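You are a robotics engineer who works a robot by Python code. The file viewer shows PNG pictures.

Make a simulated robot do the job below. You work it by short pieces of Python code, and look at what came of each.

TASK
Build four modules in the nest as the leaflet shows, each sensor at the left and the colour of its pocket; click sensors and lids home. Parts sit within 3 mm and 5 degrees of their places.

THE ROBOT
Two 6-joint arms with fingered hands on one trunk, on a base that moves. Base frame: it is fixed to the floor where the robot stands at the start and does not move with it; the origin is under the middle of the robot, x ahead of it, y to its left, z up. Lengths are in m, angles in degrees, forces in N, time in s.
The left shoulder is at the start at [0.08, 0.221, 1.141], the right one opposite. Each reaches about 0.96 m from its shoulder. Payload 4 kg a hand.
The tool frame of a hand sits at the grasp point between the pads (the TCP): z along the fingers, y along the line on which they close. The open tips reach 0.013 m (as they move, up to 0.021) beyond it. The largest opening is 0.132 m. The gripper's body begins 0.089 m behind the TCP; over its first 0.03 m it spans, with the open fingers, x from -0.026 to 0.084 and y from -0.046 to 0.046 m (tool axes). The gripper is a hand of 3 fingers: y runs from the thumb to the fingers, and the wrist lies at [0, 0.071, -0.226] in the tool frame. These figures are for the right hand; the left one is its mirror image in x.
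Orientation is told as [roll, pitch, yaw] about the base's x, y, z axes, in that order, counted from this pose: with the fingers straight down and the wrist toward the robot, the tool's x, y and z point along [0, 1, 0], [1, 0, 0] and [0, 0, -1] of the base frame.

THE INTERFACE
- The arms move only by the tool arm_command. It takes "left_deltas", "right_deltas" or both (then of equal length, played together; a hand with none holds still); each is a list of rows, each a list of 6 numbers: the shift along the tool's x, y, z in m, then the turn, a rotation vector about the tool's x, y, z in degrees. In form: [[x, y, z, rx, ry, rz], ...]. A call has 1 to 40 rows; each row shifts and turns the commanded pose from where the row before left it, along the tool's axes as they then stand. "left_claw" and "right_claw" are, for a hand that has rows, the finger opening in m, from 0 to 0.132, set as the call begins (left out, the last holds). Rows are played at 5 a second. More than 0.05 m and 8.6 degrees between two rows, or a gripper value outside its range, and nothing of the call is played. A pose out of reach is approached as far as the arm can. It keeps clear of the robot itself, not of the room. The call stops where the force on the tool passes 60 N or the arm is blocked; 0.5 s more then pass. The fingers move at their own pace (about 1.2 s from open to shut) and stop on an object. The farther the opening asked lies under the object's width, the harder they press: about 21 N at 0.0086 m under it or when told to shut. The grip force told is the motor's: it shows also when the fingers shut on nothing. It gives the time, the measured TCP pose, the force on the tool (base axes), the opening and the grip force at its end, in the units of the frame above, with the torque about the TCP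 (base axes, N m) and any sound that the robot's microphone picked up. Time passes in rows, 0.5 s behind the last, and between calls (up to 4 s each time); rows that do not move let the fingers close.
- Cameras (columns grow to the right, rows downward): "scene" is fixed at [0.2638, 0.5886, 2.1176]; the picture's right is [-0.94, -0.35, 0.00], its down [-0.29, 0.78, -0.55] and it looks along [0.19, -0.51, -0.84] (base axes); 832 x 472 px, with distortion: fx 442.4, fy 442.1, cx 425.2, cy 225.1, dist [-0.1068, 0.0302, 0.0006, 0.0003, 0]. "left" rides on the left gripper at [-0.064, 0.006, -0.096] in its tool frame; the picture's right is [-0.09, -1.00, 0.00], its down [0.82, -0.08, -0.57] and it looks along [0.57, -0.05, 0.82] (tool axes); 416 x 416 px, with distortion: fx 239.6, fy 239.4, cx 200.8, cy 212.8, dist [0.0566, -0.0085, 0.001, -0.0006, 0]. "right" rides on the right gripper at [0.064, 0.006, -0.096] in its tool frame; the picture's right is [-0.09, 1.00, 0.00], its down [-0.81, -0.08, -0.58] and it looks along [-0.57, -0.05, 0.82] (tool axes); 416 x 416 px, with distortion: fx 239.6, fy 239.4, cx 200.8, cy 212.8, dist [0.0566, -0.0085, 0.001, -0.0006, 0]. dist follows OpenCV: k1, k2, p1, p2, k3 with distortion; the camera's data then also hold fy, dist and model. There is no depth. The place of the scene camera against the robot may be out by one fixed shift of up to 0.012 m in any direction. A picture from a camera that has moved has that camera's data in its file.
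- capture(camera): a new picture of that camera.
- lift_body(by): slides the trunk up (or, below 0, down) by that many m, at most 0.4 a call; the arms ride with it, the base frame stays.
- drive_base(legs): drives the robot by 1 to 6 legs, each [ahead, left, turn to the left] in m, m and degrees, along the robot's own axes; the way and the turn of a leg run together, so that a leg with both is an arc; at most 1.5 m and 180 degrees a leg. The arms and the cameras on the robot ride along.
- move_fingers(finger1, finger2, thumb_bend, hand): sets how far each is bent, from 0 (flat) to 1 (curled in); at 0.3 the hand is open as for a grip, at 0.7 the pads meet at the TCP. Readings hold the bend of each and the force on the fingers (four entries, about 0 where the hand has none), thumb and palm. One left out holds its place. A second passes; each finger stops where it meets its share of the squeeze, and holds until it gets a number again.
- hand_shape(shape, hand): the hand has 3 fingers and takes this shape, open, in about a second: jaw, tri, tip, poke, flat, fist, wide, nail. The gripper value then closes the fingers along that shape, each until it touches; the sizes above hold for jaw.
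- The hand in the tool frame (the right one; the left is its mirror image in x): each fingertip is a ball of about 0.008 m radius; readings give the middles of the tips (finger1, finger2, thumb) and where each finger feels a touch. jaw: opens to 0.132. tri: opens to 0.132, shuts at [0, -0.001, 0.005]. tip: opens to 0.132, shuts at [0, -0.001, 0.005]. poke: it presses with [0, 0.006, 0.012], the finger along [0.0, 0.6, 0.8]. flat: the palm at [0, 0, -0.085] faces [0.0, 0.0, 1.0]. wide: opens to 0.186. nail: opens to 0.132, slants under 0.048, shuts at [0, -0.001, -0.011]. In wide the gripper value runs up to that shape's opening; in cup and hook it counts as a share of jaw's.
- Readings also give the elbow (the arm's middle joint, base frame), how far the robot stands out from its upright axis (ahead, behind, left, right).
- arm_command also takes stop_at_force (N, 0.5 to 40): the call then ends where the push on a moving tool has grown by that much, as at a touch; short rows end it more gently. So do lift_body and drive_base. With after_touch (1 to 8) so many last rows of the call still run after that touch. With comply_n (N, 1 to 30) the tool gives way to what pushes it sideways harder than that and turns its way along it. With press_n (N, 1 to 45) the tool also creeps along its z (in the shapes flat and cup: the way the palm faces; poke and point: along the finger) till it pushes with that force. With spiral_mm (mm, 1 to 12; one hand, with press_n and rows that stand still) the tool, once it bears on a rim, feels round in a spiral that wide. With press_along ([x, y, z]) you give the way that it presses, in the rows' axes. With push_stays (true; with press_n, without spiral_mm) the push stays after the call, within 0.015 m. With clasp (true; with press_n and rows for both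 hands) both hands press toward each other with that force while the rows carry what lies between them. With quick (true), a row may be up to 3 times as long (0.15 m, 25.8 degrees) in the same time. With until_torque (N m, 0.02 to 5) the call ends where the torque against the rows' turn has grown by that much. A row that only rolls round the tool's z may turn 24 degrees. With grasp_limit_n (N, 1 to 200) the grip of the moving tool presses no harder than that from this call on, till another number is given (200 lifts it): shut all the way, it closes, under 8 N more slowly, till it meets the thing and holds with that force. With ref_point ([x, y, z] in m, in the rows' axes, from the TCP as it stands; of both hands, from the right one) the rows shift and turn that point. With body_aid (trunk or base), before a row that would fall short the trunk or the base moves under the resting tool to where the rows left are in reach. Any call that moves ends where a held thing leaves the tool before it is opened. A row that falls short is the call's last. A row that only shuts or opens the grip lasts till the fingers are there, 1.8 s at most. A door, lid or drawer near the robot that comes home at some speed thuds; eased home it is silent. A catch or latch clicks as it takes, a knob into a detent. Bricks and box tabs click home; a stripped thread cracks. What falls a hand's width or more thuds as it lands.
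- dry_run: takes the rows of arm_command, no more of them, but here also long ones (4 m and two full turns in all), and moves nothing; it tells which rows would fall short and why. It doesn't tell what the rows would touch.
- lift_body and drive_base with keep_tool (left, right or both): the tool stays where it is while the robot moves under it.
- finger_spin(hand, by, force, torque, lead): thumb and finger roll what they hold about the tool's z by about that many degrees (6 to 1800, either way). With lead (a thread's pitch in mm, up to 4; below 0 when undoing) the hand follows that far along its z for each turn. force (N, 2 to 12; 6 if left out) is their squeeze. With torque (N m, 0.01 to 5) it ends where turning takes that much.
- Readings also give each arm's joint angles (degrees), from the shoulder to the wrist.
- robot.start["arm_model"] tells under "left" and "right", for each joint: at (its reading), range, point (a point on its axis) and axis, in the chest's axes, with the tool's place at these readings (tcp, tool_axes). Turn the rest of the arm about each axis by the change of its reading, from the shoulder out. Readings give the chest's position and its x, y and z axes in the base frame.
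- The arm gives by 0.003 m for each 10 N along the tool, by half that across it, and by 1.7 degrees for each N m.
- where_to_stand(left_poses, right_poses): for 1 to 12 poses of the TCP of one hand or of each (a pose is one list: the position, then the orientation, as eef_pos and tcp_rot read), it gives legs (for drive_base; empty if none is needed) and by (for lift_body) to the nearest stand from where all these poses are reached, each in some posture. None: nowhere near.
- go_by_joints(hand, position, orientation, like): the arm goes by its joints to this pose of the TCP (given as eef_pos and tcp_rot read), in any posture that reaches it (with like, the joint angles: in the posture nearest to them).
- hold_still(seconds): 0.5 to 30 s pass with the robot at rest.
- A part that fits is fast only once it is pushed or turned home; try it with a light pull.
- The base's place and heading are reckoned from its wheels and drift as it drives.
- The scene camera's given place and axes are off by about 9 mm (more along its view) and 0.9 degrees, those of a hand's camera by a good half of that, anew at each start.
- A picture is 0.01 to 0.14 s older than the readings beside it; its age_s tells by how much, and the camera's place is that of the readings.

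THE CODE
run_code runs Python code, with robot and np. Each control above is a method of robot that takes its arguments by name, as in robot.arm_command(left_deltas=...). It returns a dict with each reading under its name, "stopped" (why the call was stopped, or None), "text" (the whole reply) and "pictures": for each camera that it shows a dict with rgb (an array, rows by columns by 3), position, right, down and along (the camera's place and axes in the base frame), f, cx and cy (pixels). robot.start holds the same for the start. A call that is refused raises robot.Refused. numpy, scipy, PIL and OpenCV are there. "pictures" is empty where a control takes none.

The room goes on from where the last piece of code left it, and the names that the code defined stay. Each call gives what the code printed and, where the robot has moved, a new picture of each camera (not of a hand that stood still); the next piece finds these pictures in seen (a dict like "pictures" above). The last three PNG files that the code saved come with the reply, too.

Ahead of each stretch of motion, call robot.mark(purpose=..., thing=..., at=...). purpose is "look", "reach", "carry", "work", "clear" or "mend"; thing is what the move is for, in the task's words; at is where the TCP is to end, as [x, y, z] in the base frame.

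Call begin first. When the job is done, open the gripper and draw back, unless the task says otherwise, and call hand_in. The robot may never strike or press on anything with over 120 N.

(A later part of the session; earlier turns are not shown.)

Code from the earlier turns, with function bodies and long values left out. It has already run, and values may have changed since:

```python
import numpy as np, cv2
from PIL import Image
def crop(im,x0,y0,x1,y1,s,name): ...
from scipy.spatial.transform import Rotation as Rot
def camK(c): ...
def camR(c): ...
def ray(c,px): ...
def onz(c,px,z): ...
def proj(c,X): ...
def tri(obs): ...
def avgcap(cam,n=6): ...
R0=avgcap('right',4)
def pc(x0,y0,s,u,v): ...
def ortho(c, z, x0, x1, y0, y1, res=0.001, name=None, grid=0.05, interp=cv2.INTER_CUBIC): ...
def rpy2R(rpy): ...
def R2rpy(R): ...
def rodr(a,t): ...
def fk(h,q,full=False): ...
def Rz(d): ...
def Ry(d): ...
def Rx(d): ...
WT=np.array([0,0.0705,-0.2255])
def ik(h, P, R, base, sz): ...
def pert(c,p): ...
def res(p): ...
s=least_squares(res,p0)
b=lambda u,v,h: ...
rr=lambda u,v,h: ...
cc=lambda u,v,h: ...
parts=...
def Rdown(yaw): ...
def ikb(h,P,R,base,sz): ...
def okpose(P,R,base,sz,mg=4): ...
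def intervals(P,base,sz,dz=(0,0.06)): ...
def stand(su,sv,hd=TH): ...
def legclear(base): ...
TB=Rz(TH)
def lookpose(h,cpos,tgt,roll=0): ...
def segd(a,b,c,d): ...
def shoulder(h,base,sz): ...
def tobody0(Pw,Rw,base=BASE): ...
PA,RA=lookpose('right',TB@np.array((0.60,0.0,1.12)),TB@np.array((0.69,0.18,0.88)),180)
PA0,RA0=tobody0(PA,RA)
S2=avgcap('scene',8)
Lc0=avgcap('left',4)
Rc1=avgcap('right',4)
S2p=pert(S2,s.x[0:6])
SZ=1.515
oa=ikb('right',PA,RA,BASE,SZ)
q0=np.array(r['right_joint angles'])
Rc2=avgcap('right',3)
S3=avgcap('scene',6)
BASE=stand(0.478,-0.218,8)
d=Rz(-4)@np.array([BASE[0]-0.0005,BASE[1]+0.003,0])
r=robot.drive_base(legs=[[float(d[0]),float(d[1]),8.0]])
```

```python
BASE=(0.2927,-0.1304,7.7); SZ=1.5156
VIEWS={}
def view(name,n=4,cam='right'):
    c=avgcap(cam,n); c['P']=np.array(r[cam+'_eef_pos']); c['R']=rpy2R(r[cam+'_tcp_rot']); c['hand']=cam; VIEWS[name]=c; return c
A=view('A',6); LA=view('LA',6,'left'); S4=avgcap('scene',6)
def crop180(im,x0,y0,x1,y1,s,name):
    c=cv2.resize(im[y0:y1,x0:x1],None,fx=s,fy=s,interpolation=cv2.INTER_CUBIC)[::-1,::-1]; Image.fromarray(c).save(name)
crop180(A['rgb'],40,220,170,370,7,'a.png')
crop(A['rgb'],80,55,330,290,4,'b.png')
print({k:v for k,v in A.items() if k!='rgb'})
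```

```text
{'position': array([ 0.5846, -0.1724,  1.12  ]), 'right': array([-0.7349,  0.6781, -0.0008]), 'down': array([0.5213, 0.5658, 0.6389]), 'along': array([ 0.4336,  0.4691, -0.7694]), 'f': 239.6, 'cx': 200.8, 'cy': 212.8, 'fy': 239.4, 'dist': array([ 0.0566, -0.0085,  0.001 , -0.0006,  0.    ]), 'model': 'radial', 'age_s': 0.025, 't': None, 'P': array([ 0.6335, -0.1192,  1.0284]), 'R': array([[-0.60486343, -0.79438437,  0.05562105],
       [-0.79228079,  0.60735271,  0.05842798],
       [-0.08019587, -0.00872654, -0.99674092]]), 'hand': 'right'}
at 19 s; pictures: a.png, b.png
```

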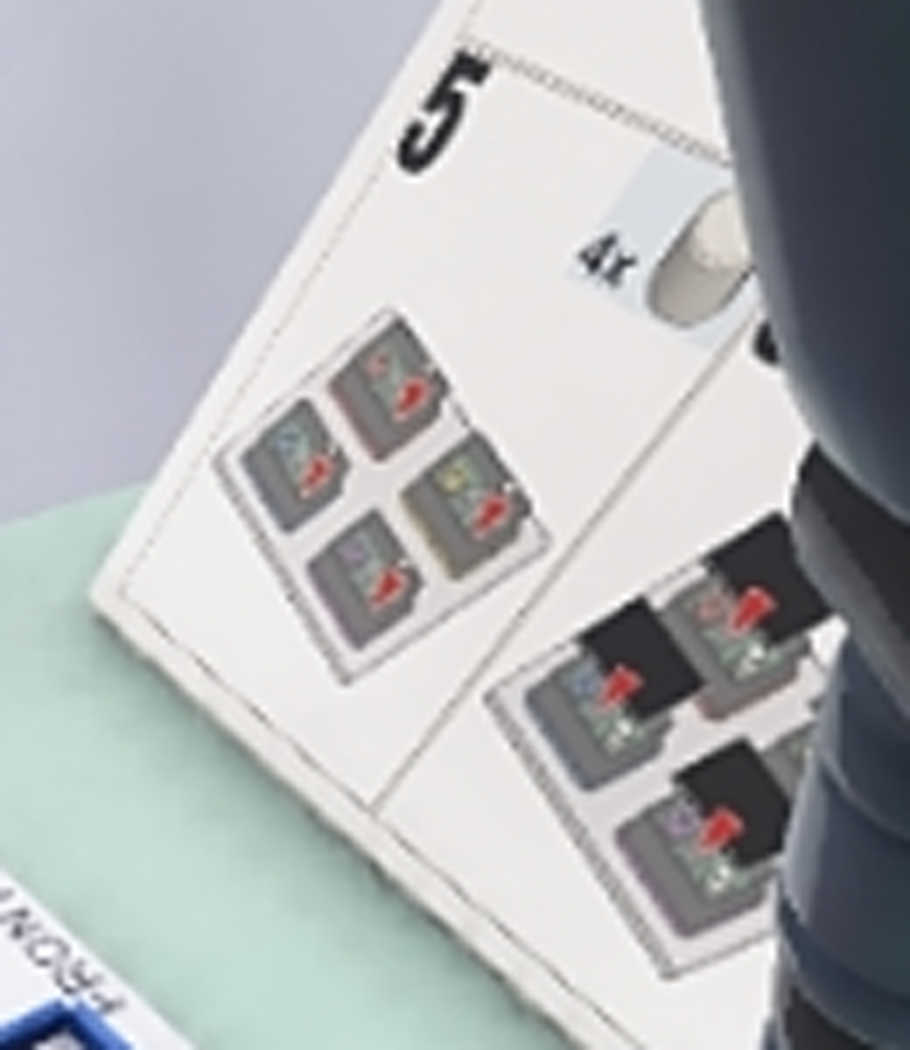

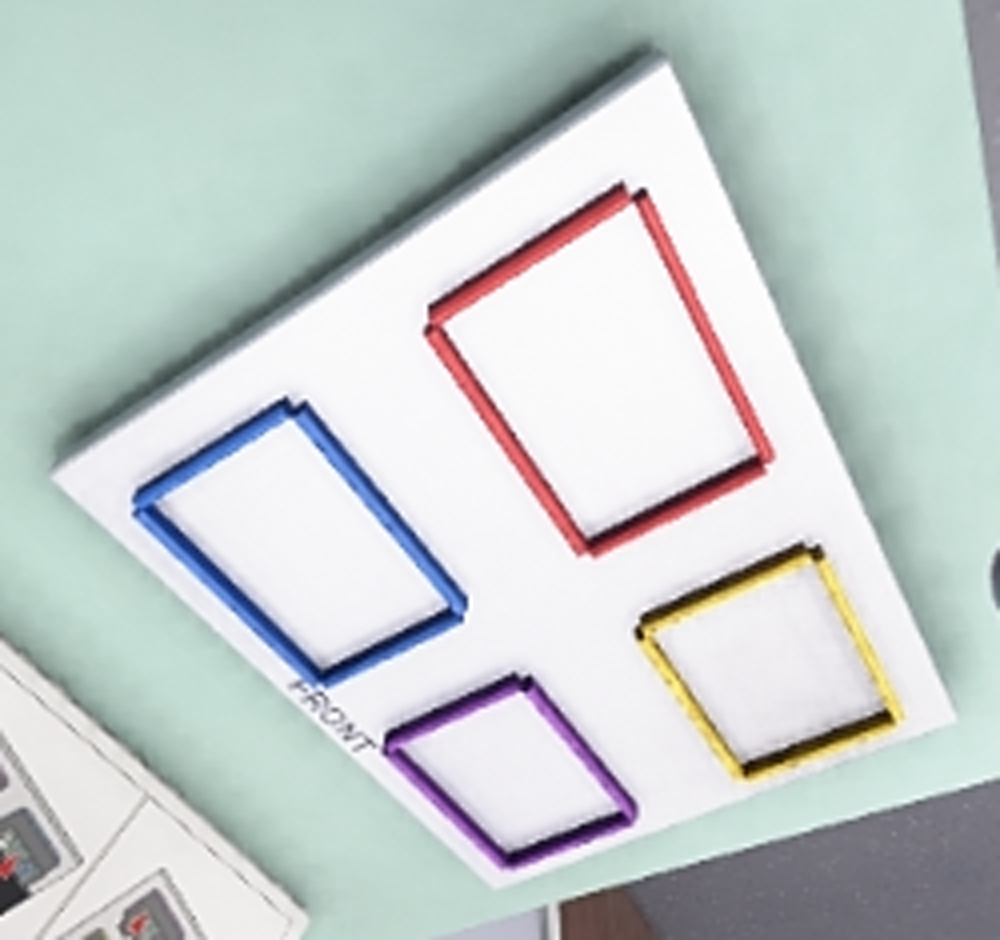

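```python
def mount(c,Pt,rpy):
    Rt=rpy2R(rpy); return np.round(Rt.T@(c['position']-np.array(Pt)),4), np.round(camR(c)@Rt,4)
print(mount(A,[0.6335, -0.1192, 1.0284],[-4.6,0.5,142.6]))
print(mount(Rc2,[0.3397, -0.0339, 1.0277],[-4.7,0.6,134.9]))
print(mount(Rc1,[0.2381, -0.2427, 1.5754],[0,0.1,-0.1]))
print(mount(R0,[0.237, -0.2438, 1.1969],[0.1,0.1,-0.1]))
print(mount(LA,[0.7107, 0.3366, 1.0672],[26.9,2.3,174.2]),mount(Lc0,[0.4772, 0.4074, 1.0682],[26.9,2.4,166.4]))
print(seen['right']['position'],seen['right']['along'])
for i in range(3):
    c=robot.capture(camera='right')['pictures']['right']; print(c['position'],c['along'])
from scipy.spatial.transform import Slerp
def cur(h='right'): return np.array(r[h+'_eef_pos']),rpy2R(r[h+'_tcp_rot'])
def plan(wps,start=None,T=2.0,h='right'):
    # wps: (P,R[,v[,w]]) ; returns sampled poses (one per row)
    P0,R0_=start if start is not None else cur(h)
    Ps=[P0];Rs=[R0_];ts=[0.]
    for wp in wps:
        v=wp[2] if len(wp)>2 else 0.044; w=wp[3] if len(wp)>3 else 8.0
        d=np.linalg.norm(wp[0]-Ps[-1]); a=np.degrees(Rot.from_matrix(Rs[-1].T@wp[1]).magnitude())
        ts.append(ts[-1]+max(d/v,a/w,1e-3)); Ps.append(np.array(wp[0],float)); Rs.append(wp[1])
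    ts=np.array(ts);Ps=np.array(Ps); N=int(np.ceil(ts[-1]+T)); ts=ts*(N-T)/ts[-1]
    sl=Slerp(ts,Rot.from_matrix(np.array(Rs))); out=[]
    for k in range(1,N+1):
        tt=np.clip(np.linspace(k-T,k,11),0,ts[-1])
        out.append((np.array([np.interp(tt,ts,Ps[:,i]).mean() for i in range(3)]),sl(tt).mean().as_matrix()))
    return (P0,R0_),out
def torows(st_,poses):
    rows=[];P0,R0_=st_
    for P1,R1_ in poses:
        rows.append([float(x) for x in np.r_[R0_.T@(P1-P0),np.degrees(Rot.from_matrix(R0_.T@R1_).as_rotvec())]]); P0,R0_=P1,R1_
    return rows
def check(poses,verbose=True):
    worst=99;qp=None;mj=0;qs=[];wall=9
    for P1,R1_ in poses:
        o=ikb('right',P1,R1_,BASE,SZ)
        if o is None: worst=-99; qs.append(None); continue
        worst=min(worst,o[0]); qs.append(o[1])
        if qp is not None: mj=max(mj,np.abs(o[1]-qp).max())
        qp=o[1]
        W=TB.T@o[3]; C=TB.T@(P1+R1_@np.array([0.07,0.006,-0.096]))
        wall=min(wall,UW-W[0]-0.06,W[1]-VW-0.06,UW-C[0]-0.02,C[1]-VW-0.02)
    if verbose: print('rows',len(poses),'joint margin %.1f'%worst,'max joint step %.1f'%mj,'wall %.3f'%wall,'q_end',None if qs[-1] is None else np.round(qs[-1]))
    return worst,qs
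UW=1.06;VW=-0.67
def show(r):
    print('t',r['time_s'],'stopped',r['stopped'],'| P',r['right_eef_pos'],'rpy',r['right_tcp_rot'],'F',r['right_force'],'M',r['right_moment'],'open',r['right_opening'],'grip',r['right_finger_force'],'ff',r['right_finger forces'])
    known=('time_s','left_','right_','trunk','robot x','stands','chest','stops so far')
    for l in r['text'].split('\n'):
        if not l.startswith(known): print('   >',l)
def go(wps,claw=None,T=2.0,force=False,pad=0,**kw):
    global r,SZ
    st_,poses=plan(wps,T=T); w,qs=check(poses)
    if w<0.5 and not force: print('NOT RUN'); raise RuntimeError('path infeasible')
    rows=torows(st_,poses)+[[0.]*6]*pad
    if claw is not None: kw['right_claw']=float(claw)
    for i in range(0,len(rows),40):
        r=robot.arm_command(right_deltas=rows[i:i+40],**kw)
        if r['stopped']: break
    SZ=r['chest position'][2]; show(r); return r
PB,RB=lookpose('right',TB@np.array((0.745,-0.045,1.13)),TB@np.array((0.915,0.05,0.98)),180)
print(np.round(TB.T@PB,3),np.round(R2rpy(RB),1))
st_,po=plan([(PB,RB)]); check(po)
print(robot.dry_run(right_deltas=torows(st_,po))['text'])
```

```text
(array([ 0.0644,  0.0057, -0.0971]), array([[-9.260e-02,  9.957e-01, -5.000e-04],
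       [-8.148e-01, -7.610e-02, -5.747e-01],
       [-5.723e-01, -5.290e-02,  8.184e-01]]))
(array([ 0.0647,  0.0064, -0.0963]), array([[-0.0929,  0.9957, -0.0015],
       [-0.8153, -0.077 , -0.5738],
       [-0.5715, -0.0521,  0.819 ]]))
(array([ 0.063 ,  0.0058, -0.0969]), array([[-9.180e-02,  9.958e-01,  8.000e-04],
       [-8.132e-01, -7.450e-02, -5.772e-01],
       [-5.747e-01, -5.360e-02,  8.166e-01]]))
(array([ 0.0639,  0.0048, -0.0975]), array([[-9.090e-02,  9.959e-01, -6.000e-04],
       [-8.142e-01, -7.470e-02, -5.757e-01],
       [-5.734e-01, -5.190e-02,  8.177e-01]]))
(array([-0.0635,  0.0052, -0.0954]), array([[-9.110e-02, -9.958e-01,  7.000e-04],
       [ 8.150e-01, -7.500e-02, -5.746e-01],
       [ 5.723e-01, -5.180e-02,  8.184e-01]])) (array([-0.0634,  0.0048, -0.0951]), array([[-0.0934, -0.9956,  0.0017],
       [ 0.8152, -0.0775, -0.574 ],
       [ 0.5716, -0.0522,  0.8189]]))
[ 0.5846 -0.1724  1.12  ] [ 0.4336  0.4691 -0.7694]
[ 0.5846 -0.1724  1.12  ] [ 0.4336  0.4691 -0.7694]
[ 0.5846 -0.1724  1.12  ] [ 0.4336  0.4691 -0.7694]
[ 0.5846 -0.1724  1.12  ] [ 0.4336  0.4691 -0.7694]
[ 0.823 -0.     1.056] [-17.2   1.6 108.4]
rows 7 joint margin 7.1 max joint step 6.0 wall 0.275 q_end [ -21.   -2.    0.  120.  -46. -104.  -91.]
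every row is in reach
right fingertips at the last pose, as now bent (base frame): [[0.759, -0.159, 1.046], [0.781, -0.151, 1.053], [0.817, -0.296, 1.054]]
at 19 s; pictures: scene
```

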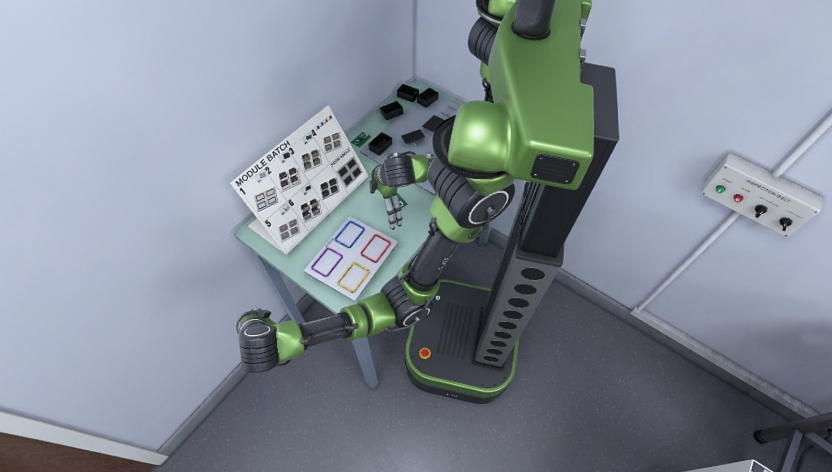

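```python
robot.mark(purpose='look',thing='leaflet, on the way to the first housing',at=list(map(float,PB)))
go([(PB,RB)])
B_=view('B',6)
crop180(B_['rgb'],0,0,416,416,3,'a.png')
```

```text
rows 7 joint margin 7.1 max joint step 6.0 wall 0.275 q_end [ -21.   -2.    0.  120.  -46. -104.  -91.]
t 21.9 stopped None | P [0.7914, -0.2262, 1.0574] rpy [-17.2, 1.6, 108.2] F [0.2, 0.5, -0.1] M [-0.02, -0.01, 0.0] open 0.1317 grip 0.0 ff [0.1, 0.1, 0.1, 0.0, 0.1, 0.0]
   > right joints allow a turn about the tool's z of: [10.0, -80.0]
at 22 s; pictures: scene, right, a.png
```

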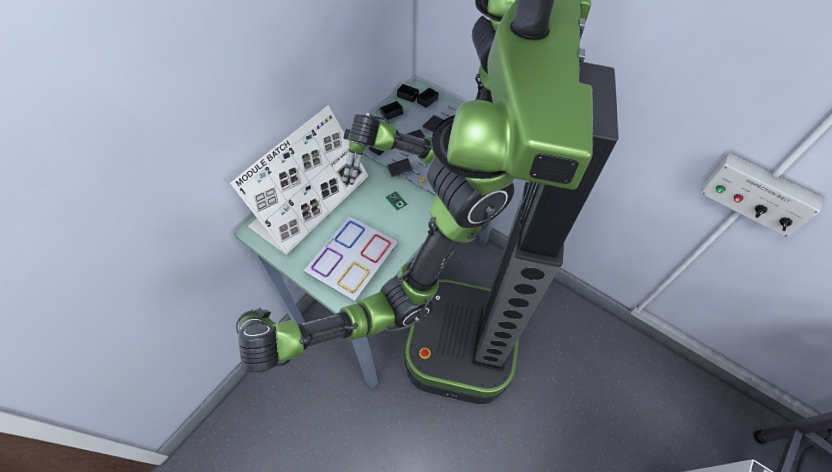

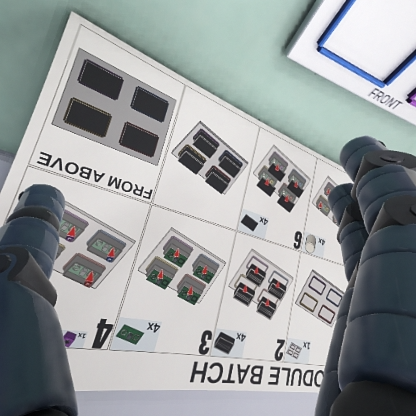

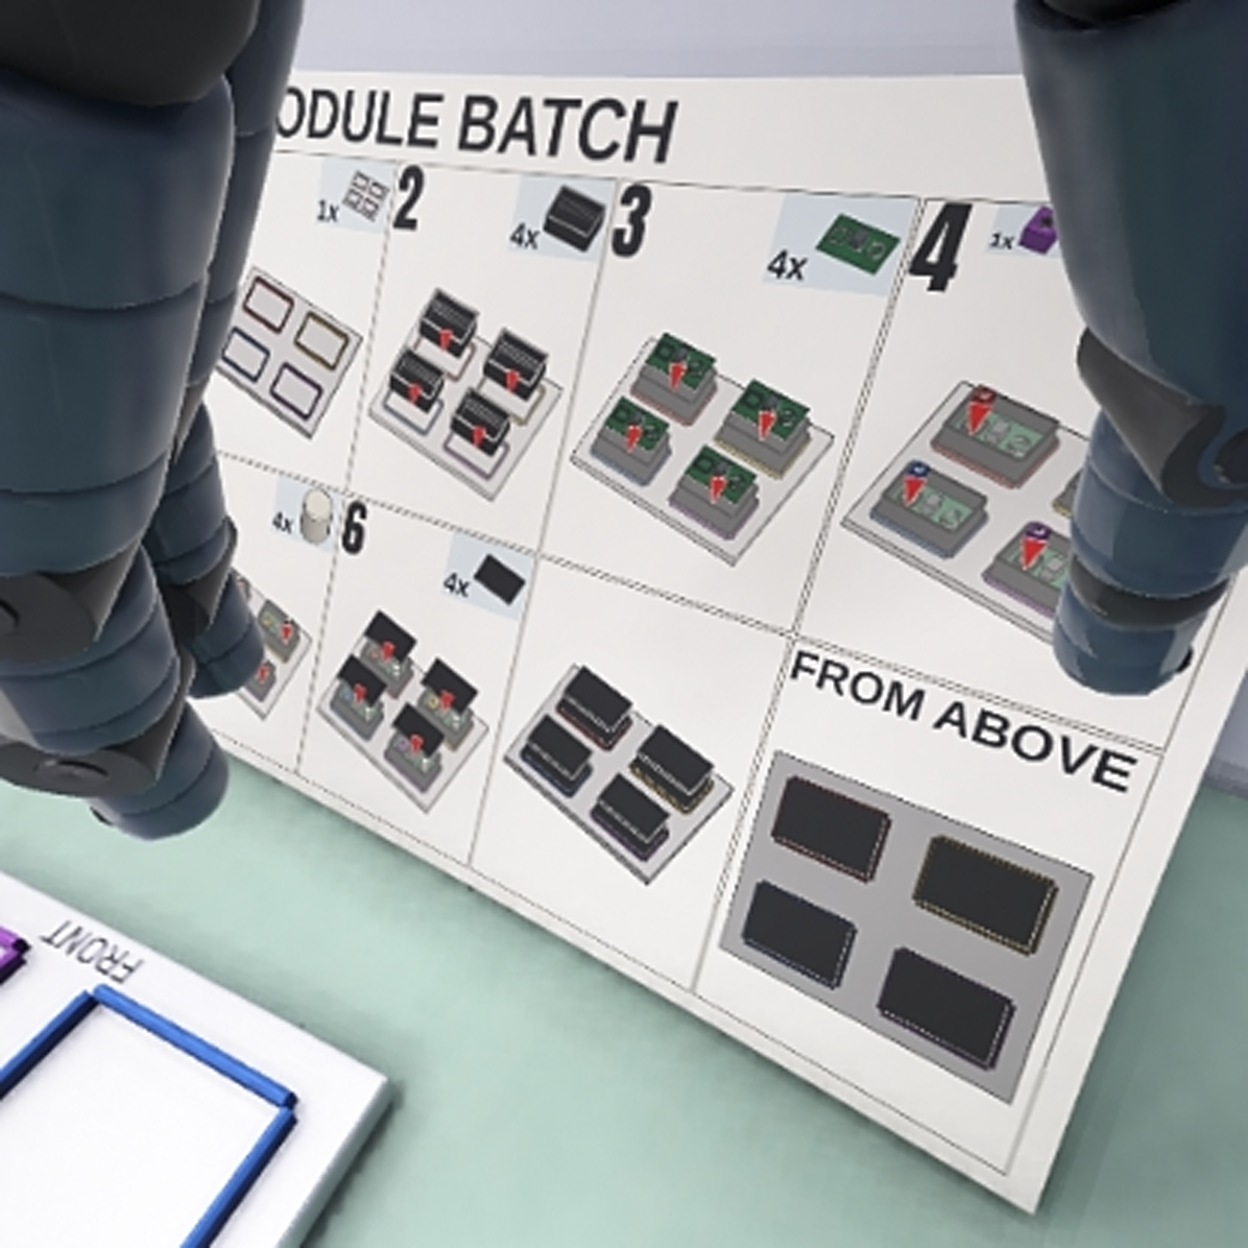

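```python
crop180(B_['rgb'],110,215,300,365,6,'a.png')
crop180(B_['rgb'],45,195,175,360,7,'b.png')
```

```text
at 22 s; pictures: a.png, b.png
```

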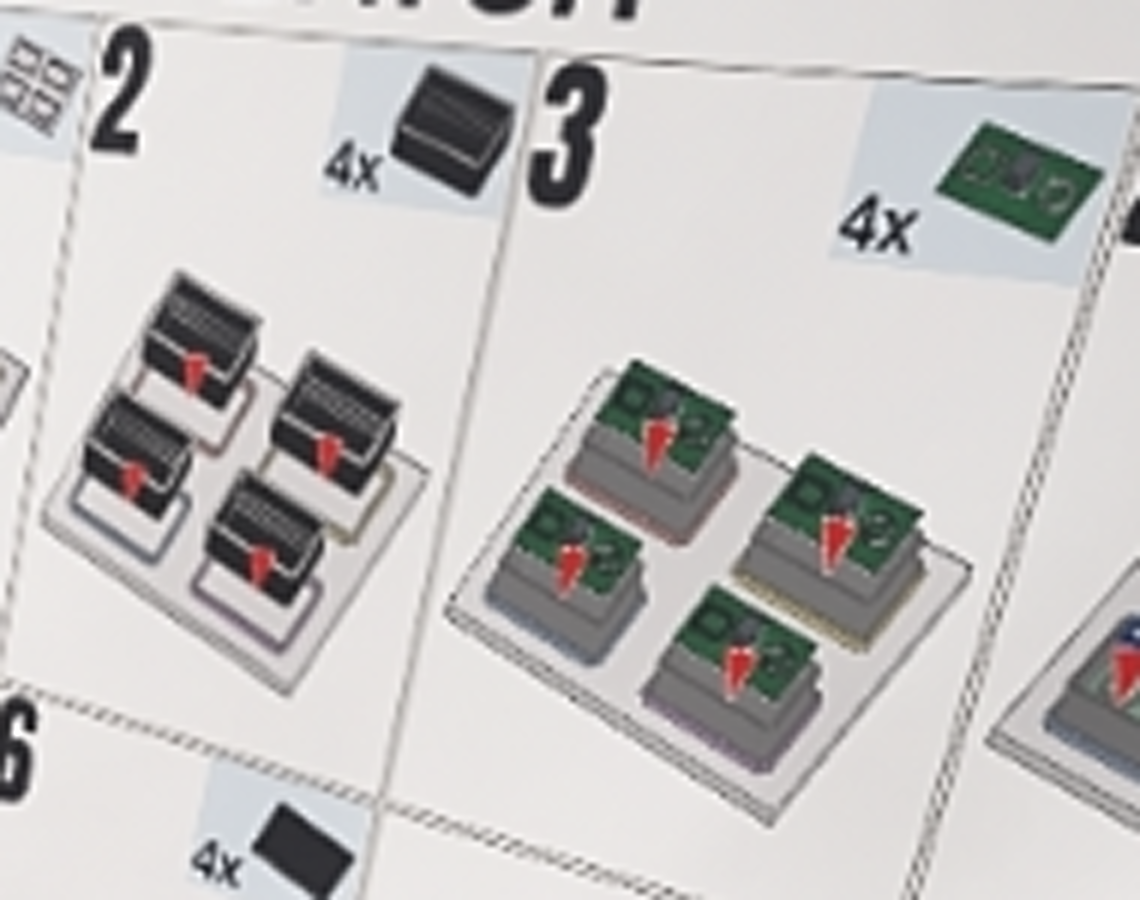

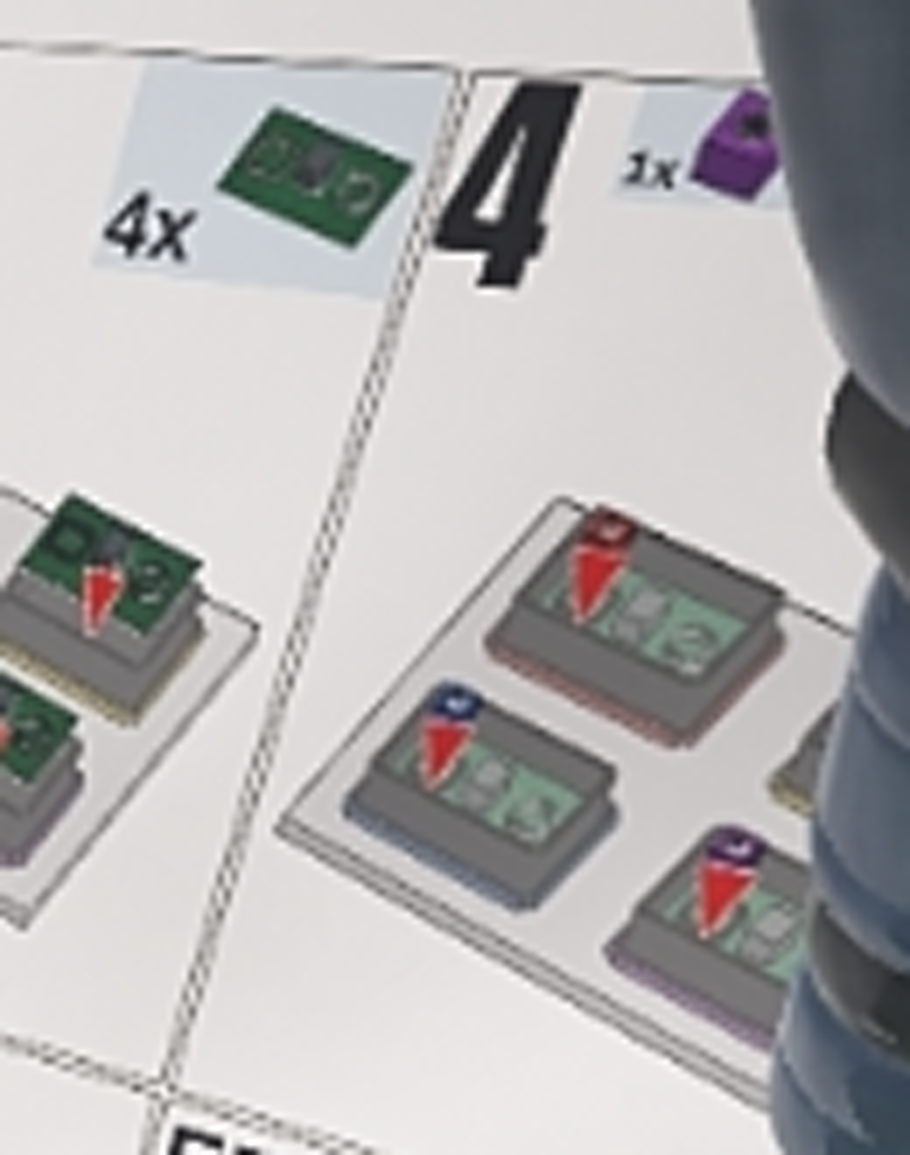

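```python
obsS={'n_nr':pc(290,180,6,650,370),'n_nl':pc(290,180,6,390,722),'n_fr':pc(290,180,6,358,214),'n_fl':pc(290,180,6,84,546),'leafR':pc(220,95,6,890,487),'leafL':pc(220,95,6,400,960),'tFL':pc(220,200,5,668,622)}
obsA={'n_nr':pc(80,55,4,668,62),'n_nl':pc(80,55,4,957,720),'n_fr':pc(80,55,4,52,474),'n_fl':pc(80,55,4,497,888),'leafL':pc(80,55,4,306,915)}
f180=lambda u,v:np.array([415-((u+.5)/3-.5),415-((v+.5)/3-.5)])
obsB={'n_fr':f180(385,1078),'leafR':f180(1035,1214)}
for k in obsS:
    ob=[(S2p,obsS[k])]+[(c,o[k]) for c,o in((A,obsA),(B_,obsB)) if k in o]
    if len(ob)>1: print(k,tri(ob))
print(tri([(A,obsA['n_fr']),(B_,obsB['n_fr'])]))
for k in('n_nr','n_nl','n_fr','n_fl'): print(k,np.round(onz(A,obsA[k],0.86),4),np.round(onz(S2p,obsS[k],0.86),4))
_=ortho(pert(S3,s.x[:6]),0.86,0.3,1.0,-0.95,0.2,0.001,'a.png',0.1)
```

```text
n_nr (array([ 0.58203261, -0.1091101 ,  0.84689392]), [array([-0.1, -0. ]), array([ 0.2, -0.3])])
n_nl (array([0.62764333, 0.13897923, 0.85834548]), [array([-0.6, -0.2]), array([ 1.1, -0.9])])
n_fr (array([ 0.77823842, -0.14517726,  0.86140577]), [array([-0.5, -1.6]), array([ 6.8, -0.3]), array([-2.6,  0.4])])
n_fl (array([0.82576876, 0.10193589, 0.85703022]), [array([-0.9, -1. ]), array([ 1.9, -1.5])])
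leafR (array([ 0.80559266, -0.35801973,  0.81352886]), [array([-0.1, -0. ]), array([-0.2, -0.6])])
leafL (array([0.91328432, 0.06468993, 0.84839408]), [array([-1. , -1.4]), array([ 2.6, -1.8])])
(array([ 0.77166726, -0.15102853,  0.87941159]), [array([0.3, 1.1]), array([-0.7, -1.2])])
n_nr [ 0.5824 -0.1121  0.86  ] [ 0.5784 -0.102   0.86  ]
n_nl [0.6294 0.1378 0.86  ] [0.625  0.1396 0.86  ]
n_fr [ 0.7857 -0.1503  0.86  ] [ 0.7742 -0.1406  0.86  ]
n_fl [0.8284 0.0998 0.86  ] [0.82   0.1051 0.86  ]
at 22 s; pictures: a.png
```

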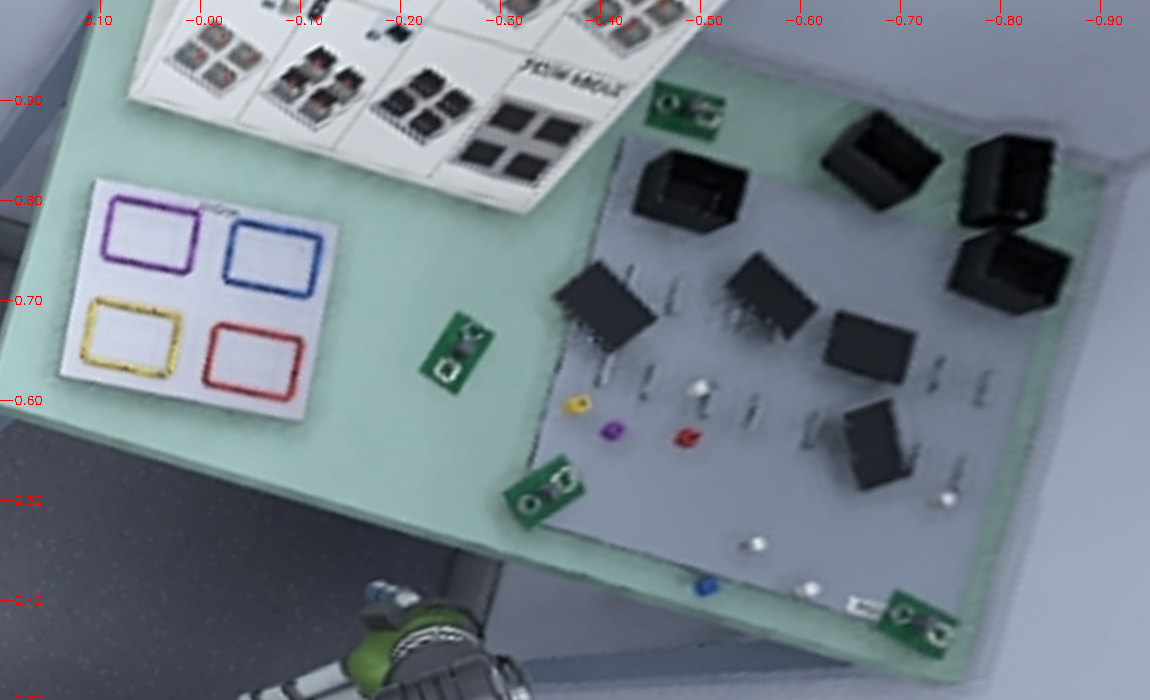

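```python
Sall=pert(S3,s.x[:6]); Sall['rgb']=((S3['rgb'].astype(float)+S2['rgb'])/2).astype(np.uint8)
Sg=dict(Sall); Sg['rgb']=(255*(Sall['rgb']/255.)**0.55).astype(np.uint8)
_=ortho(Sg,0.885,0.62,0.92,-0.88,-0.38,0.0004,'a.png',0.05)
_=ortho(Sall,0.858,0.32,0.80,-0.80,-0.2,0.0005,'b.png',0.05)
```

```text
at 22 s; pictures: a.png, b.png
```

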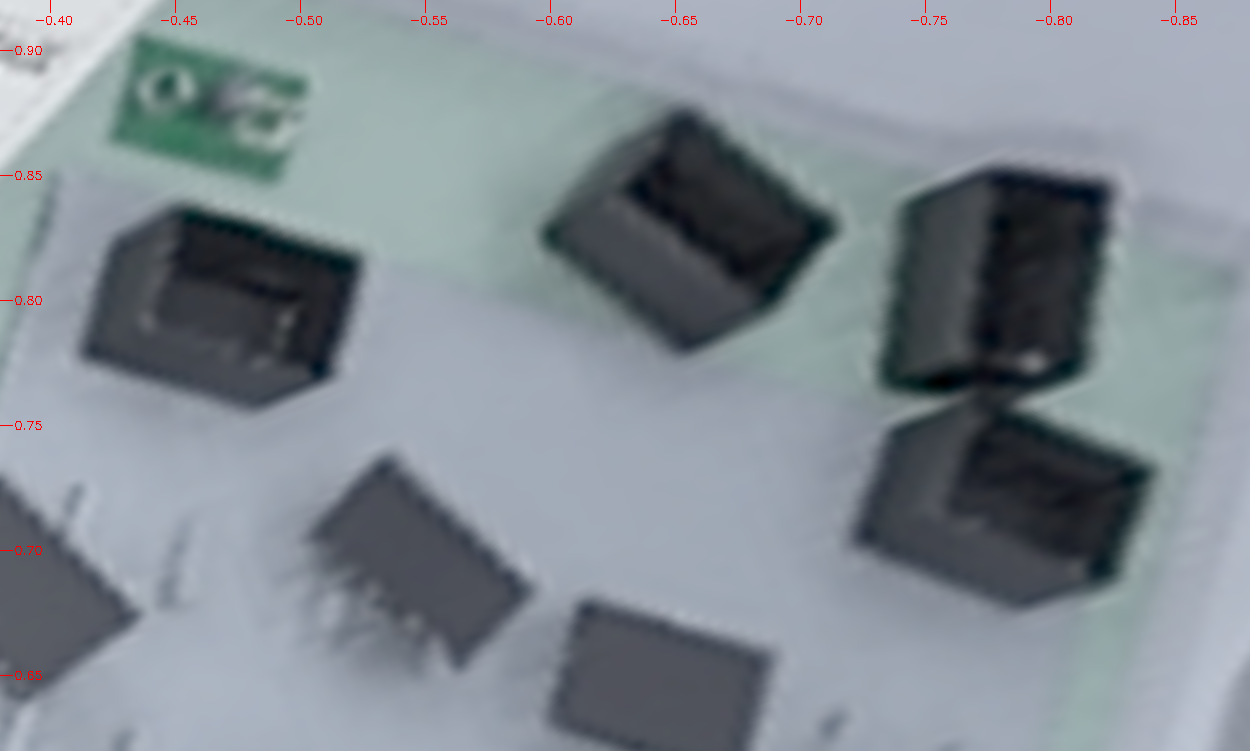

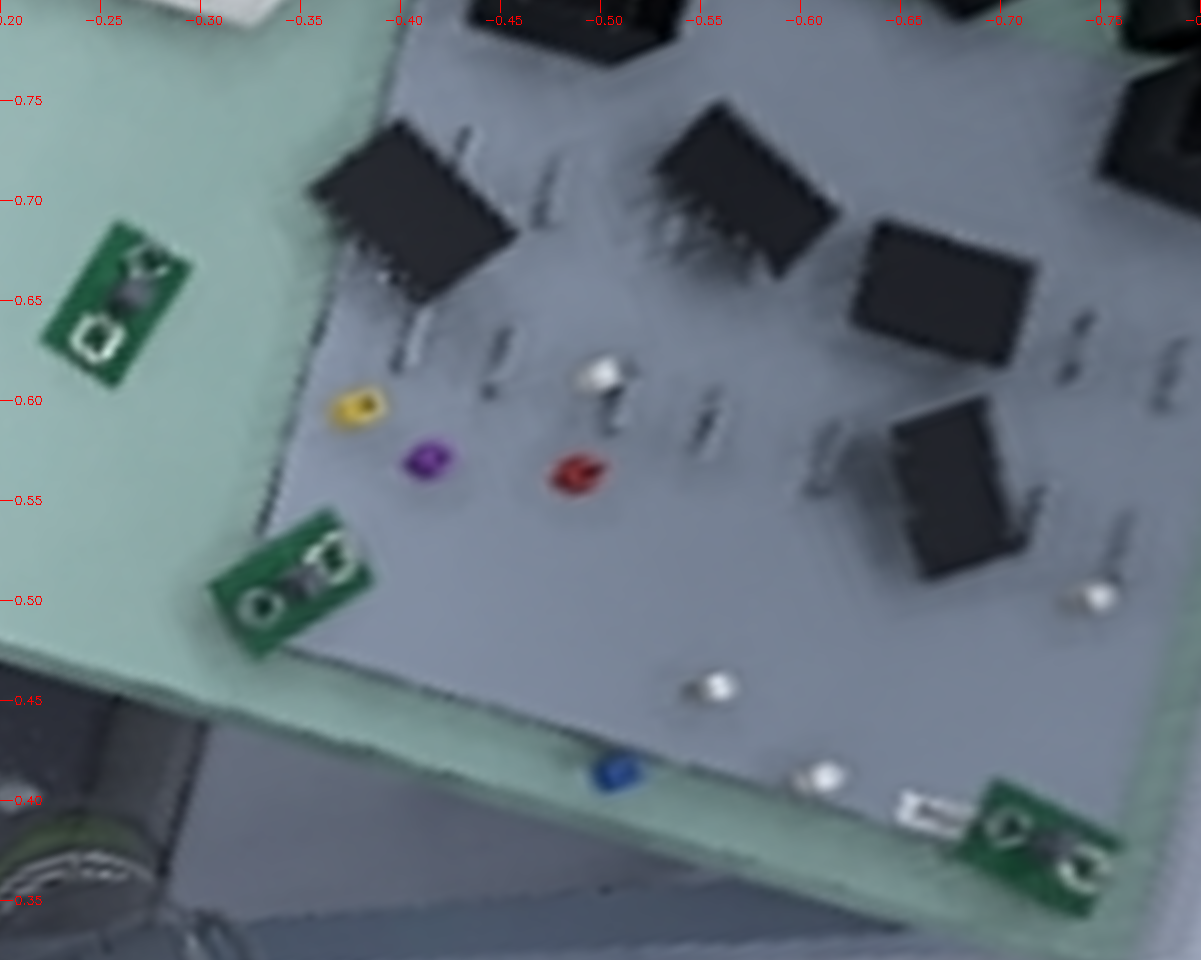

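```python
parts.update({'H1':np.array([0.810,-0.492,0.872]),'H2':np.array([0.843,-0.678,0.872]),'H3':np.array([0.816,-0.805,0.872]),'H4':np.array([0.73,-0.806,0.872]),
 'Pp':np.array([0.772,0.045,0.88]),'Pb':np.array([0.75,-0.08,0.88]),'Py':np.array([0.668,0.065,0.88]),'Pr':np.array([0.645,-0.06,0.88]),
 'L1':np.array([0.70,-0.415,0.86]),'L2':np.array([0.712,-0.582,0.86]),'L3':np.array([0.66,-0.68,0.86]),'L4':np.array([0.562,-0.688,0.86]),
 'BA':np.array([0.655,-0.267,0.862]),'BB':np.array([0.897,-0.495,0.862]),'BC':np.array([0.513,-0.355,0.862]),'BD':np.array([0.381,-0.73,0.862]),
 'Sy':np.array([0.60,-0.385,0.862]),'Sp':np.array([0.574,-0.42,0.862]),'Sr':np.array([0.568,-0.496,0.862]),'Sb':np.array([0.418,-0.516,0.862]),
 'W1':np.array([0.617,-0.505,0.862]),'W2':np.array([0.505,-0.753,0.862]),'W3':np.array([0.46,-0.562,0.862]),'W4':np.array([0.415,-0.617,0.862])})
def okpose(P,R,base,sz,mg=3):
    o=ikb('right',P,R,base,sz)
    if o is None or o[0]<mg: return False
    W=TB.T@o[3]; C=TB.T@(P+R@np.array([0.07,0.006,-0.096]))
    return not(W[0]>UW-0.07 or W[1]<VW+0.07 or C[0]>UW-0.03 or C[1]<VW+0.03)
def ivs(P,sz,dz=(0,0.05),tilt=0):
    ys=np.arange(-180,181,3); f=[all(okpose(P+[0,0,d],Rdown(y)@Ry(tilt),BASE,sz) for d in dz) for y in ys]
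    o=[];a=None
    for y,x in zip(ys,f):
        if x and a is None:a=y
        if not x and a is not None:o.append((int(a),int(y-3)));a=None
    if a is not None:o.append((int(a),180))
    return o
for k,v in parts.items(): print('%-3s'%k,ivs(v,SZ),'   |   ',ivs(v,1.583))
```

```text
H1  [(-180, -90), (51, 150), (168, 180)]    |    [(-180, -66), (24, 150), (168, 180)]
H2  [(-180, -162), (81, 132), (153, 180)]    |    [(-180, -162), (81, 135), (150, 180)]
H3  [(-180, -174), (87, 123), (141, 180)]    |    []
H4  [(27, 117), (135, 141)]    |    [(72, 117), (132, 141)]
L1  [(-180, -90), (60, 156), (174, 180)]    |    [(-180, -72), (42, 159), (174, 180)]
L2  [(-180, -108), (33, 132), (150, 180)]    |    [(-180, -87), (9, 135), (150, 180)]
L3  [(-180, -120), (15, 117), (135, 180)]    |    [(-180, -93), (-12, 120), (135, 180)]
L4  [(-180, -138), (6, 105), (123, 180)]    |    [(-180, -114), (-15, 108), (123, 180)]
BA  [(-180, -171), (-156, -60), (93, 180)]    |    [(-180, -171), (-156, -42), (75, 180)]
BB  [(-180, -165), (81, 153), (171, 180)]    |    [(-180, -165), (81, 156), (171, 180)]
BC  [(-180, -87), (72, 168), (177, 180)]    |    [(-180, -63), (45, 168), (174, 180)]
BD  [(-15, 78), (96, 102)]    |    [(-15, 78), (96, 102)]
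Sy  [(-180, -90), (66, 159), (174, 180)]    |    [(-180, -72), (45, 162), (174, 180)]
Sp  [(-180, -102), (54, 147), (162, 180)]    |    [(-180, -84), (33, 150), (159, 180)]
Sr  [(-180, -120), (33, 129), (144, 180)]    |    [(-180, -102), (15, 129), (144, 180)]
Sb  [(-6, 90), (102, 114)]    |    [(-27, 90), (102, 114)]
W1  [(-180, -114), (39, 135), (150, 180)]    |    [(-180, -96), (21, 135), (150, 180)]
W2  [(-6, 96), (114, 126)]    |    [(-24, 96), (111, 126)]
W3  [(-180, -153), (3, 96), (111, 180)]    |    [(-180, -135), (-18, 99), (111, 180)]
W4  [(-9, 84), (102, 120)]    |    [(-30, 87), (99, 120)]
Pp  [(-180, -144), (-126, -6), (99, 180)]    |    [(-180, -141), (-126, -45), (138, 180)]
Pb  [(-180, -153), (-135, -36), (108, 180)]    |    [(-180, -153), (-135, -12), (87, 180)]
Py  [(-180, -132), (-114, -9), (123, 180)]    |    [(-180, -132), (-114, 15), (99, 180)]
Pr  [(-180, -141), (-123, -30), (126, 180)]    |    [(-180, -138), (-123, -9), (108, 180)]
at 22 s; pictures: none, as the robot has not moved
```

```python
# tilt>0 : wrist leans to the camera side (+x of tool)
def Rg(yaw,tilt=0,t2=0): return Rdown(yaw)@Ry(-tilt)@Rx(t2)
print(Rg(0,10)@WT)
def desc(P,R,sz=None,dz=(0,0.05)):
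    sz=sz or SZ; m=99;wl=9
    for d in dz:
        o=ikb('right',P+[0,0,d],R,BASE,sz)
        if o is None: return '     far     '
        m=min(m,o[0]); W=TB.T@o[3]; C=TB.T@(P+R@np.array([0.07,0.006,-0.096]))
        wl=min(wl,UW-W[0]-0.06,W[1]-VW-0.06,UW-C[0]-0.02,C[1]-VW-0.02)
    return '%3d%s w%3d j%+4d'%(m,'*' if m>2 and wl>0.01 else ' ',min(wl*1000,99),o[1][6])
tl=(-20,-10,0,10,20)
print(tl)
for k,a in(('H1',74),('H2',52),('H3',-9),('H4',68),('Pp',79.5),('Pb',79.5),('Py',79.5),('Pr',79.5)):
    for j in range(4):
        y=(a+90*j+180)%360-180
        print(k,'long ' if j%2==0 else 'short','%6.1f'%y,' | '.join(desc(parts[k],Rg(y,t)) for t in tl))
```

```text
[0.0705     0.03915766 0.22207415]
(-20, -10, 0, 10, 20)
H1 long    74.0   8  w  9 j -99 |  11* w 47 j -95 |  17* w 86 j -90 |  24* w 99 j -83 |  32* w 99 j -76
H1 short  164.0  -2  w 99 j-174 |  -7  w 99 j+179 |  -1  w 99 j+173 |   3* w 99 j+168 |   7* w 99 j+164
H1 long  -106.0  25* w 93 j +68 |  18* w 74 j +76 |  12* w 56 j +83 |   7* w 41 j +88 |   4  w  9 j +92
H1 short  -16.0 -16  w 16 j -16 | -16  w 16 j -10 | -16  w 16 j  -5 | -16  w 16 j  +0 | -15  w 15 j  +6
H2 long    52.0      far      |      far      |  23  w-22 j -81 |  27* w 13 j -76 |  33* w 49 j -70
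H2 short  142.0   2* w 40 j-169 |  -2  w 54 j-174 |  -7  w 69 j-179 |  -3  w 82 j+175 |   1  w 87 j+170
H2 long  -128.0  34* w 16 j +71 |  28  w -1 j +77 |  23  w-18 j +82 |      far      |      far     
H2 short  -38.0      far      |      far      |      far      |      far      |      far     
H3 long    -9.0      far      |      far      |      far      |      far      |      far     
H3 short   81.0      far      |      far      |  11  w  3 j-112 |  30* w 42 j-112 |  39* w 80 j-111
H3 long   171.0  38* w 37 j+128 |  32* w 35 j+126 |  20* w 27 j+125 |      far      |      far     
H3 short  -99.0      far      |      far      |      far      |      far      |      far     
H4 long    68.0      far      |  18* w 31 j-110 |  37* w 70 j-110 |  47* w 88 j-108 |  46* w 89 j-105
H4 short  158.0  31* w 41 j+140 |  34* w 21 j+137 |  36  w  4 j+135 |  35  w-11 j+134 |  18  w-35 j+132
H4 long  -112.0  14  w-28 j +40 |   8  w-32 j +46 |      far      |      far      |      far     
H4 short  -22.0      far      |      far      |      far      |      far      |      far     
Pp long    79.5      far      |      far      |      far      |  -1  w 99 j -27 |   0  w 99 j -21
Pp short  169.5  19* w 99 j-115 |  33* w 99 j-115 |  38* w 99 j-113 |  45* w 99 j-110 |  54* w 99 j-107
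Pp long  -100.5  31* w 99 j+140 |  34* w 99 j+137 |  35* w 99 j+136 |  35* w 99 j+136 |  36* w 99 j+135
Pp short  -10.5   9* w 99 j +43 |   6* w 99 j +49 |   5* w 99 j +55 |      far      |      far     
Pb long    79.5 -12  w 99 j -57 | -11  w 99 j -52 |  -9  w 99 j -47 |  -7  w 99 j -41 |  -4  w 99 j -33
Pb short  169.5  27* w 99 j-127 |  32* w 99 j-125 |  39* w 99 j-123 |  44* w 99 j-121 |  42* w 99 j-120
Pb long  -100.5  42* w 99 j+127 |  44* w 99 j+126 |  41* w 99 j+127 |  35* w 99 j+129 |  29* w 99 j+130
Pb short  -10.5  -2  w 99 j +37 |  -5  w 99 j +44 |  -8  w 99 j +51 | -10  w 99 j +56 | -11  w 99 j +61
Py long    79.5 -10  w 99 j -35 | -11  w 99 j -30 | -10  w 99 j -25 | -10  w 99 j -19 |  -8  w 99 j -13
Py short  169.5  20* w 99 j-111 |  23* w 99 j-108 |  29* w 99 j-105 |  37* w 99 j-100 |  46* w 99 j -95
Py long  -100.5  13* w 99 j+157 |  19* w 99 j+152 |  22* w 99 j+149 |  23* w 99 j+148 |  25* w 99 j+146
Py short  -10.5  12* w 99 j +54 |   8* w 99 j +61 |   4* w 99 j +67 |   1  w 99 j +72 |   1  w 99 j +74
Pr long    79.5 -20  w 99 j -47 | -19  w 99 j -41 | -17  w 99 j -35 | -15  w 99 j -29 | -13  w 99 j -22
Pr short  169.5  16* w 99 j-119 |  22* w 99 j-115 |  30* w 99 j-111 |  36* w 99 j-107 |  33* w 99 j-102
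Pr long  -100.5  24* w 99 j+147 |  29* w 99 j+142 |  32* w 99 j+139 |  33* w 99 j+138 |  32* w 99 j+139
Pr short  -10.5   2* w 99 j +46 |  -1  w 99 j +55 |  -5  w 99 j +63 |  -9  w 99 j +69 | -12  w 99 j +75
at 22 s; pictures: none, as the robot has not moved
```

```python
PC=np.array([0.70,-0.53,0.99]); RC=Rg(85,0)
robot.mark(purpose='reach',thing='first housing',at=[0.816,-0.805,0.875])
go([(PC,RC)])
C_=view('C',6)
g=lambda im,ga=0.6:(255*(im/255.)**ga).astype(np.uint8)
crop180(g(C_['rgb'],0.7),0,0,416,416,3,'a.png')
```

```text
rows 10 joint margin 10.4 max joint step 6.8 wall 0.195 q_end [  29.   -7.    0.  116.  -38.  -95. -115.]
t 24.3 stopped None | P [0.7019, -0.5304, 0.9888] rpy [0.0, -0.2, 85.5] F [-0.1, -0.1, -0.1] M [0.01, 0.02, 0.03] open 0.1317 grip 0.1 ff [0.0, 0.0, 0.0, 0.0, 0.0, 0.0]
   > right joints allow a turn about the tool's z of: [30.0, -50.0]
at 24 s; pictures: scene, right, a.png
```

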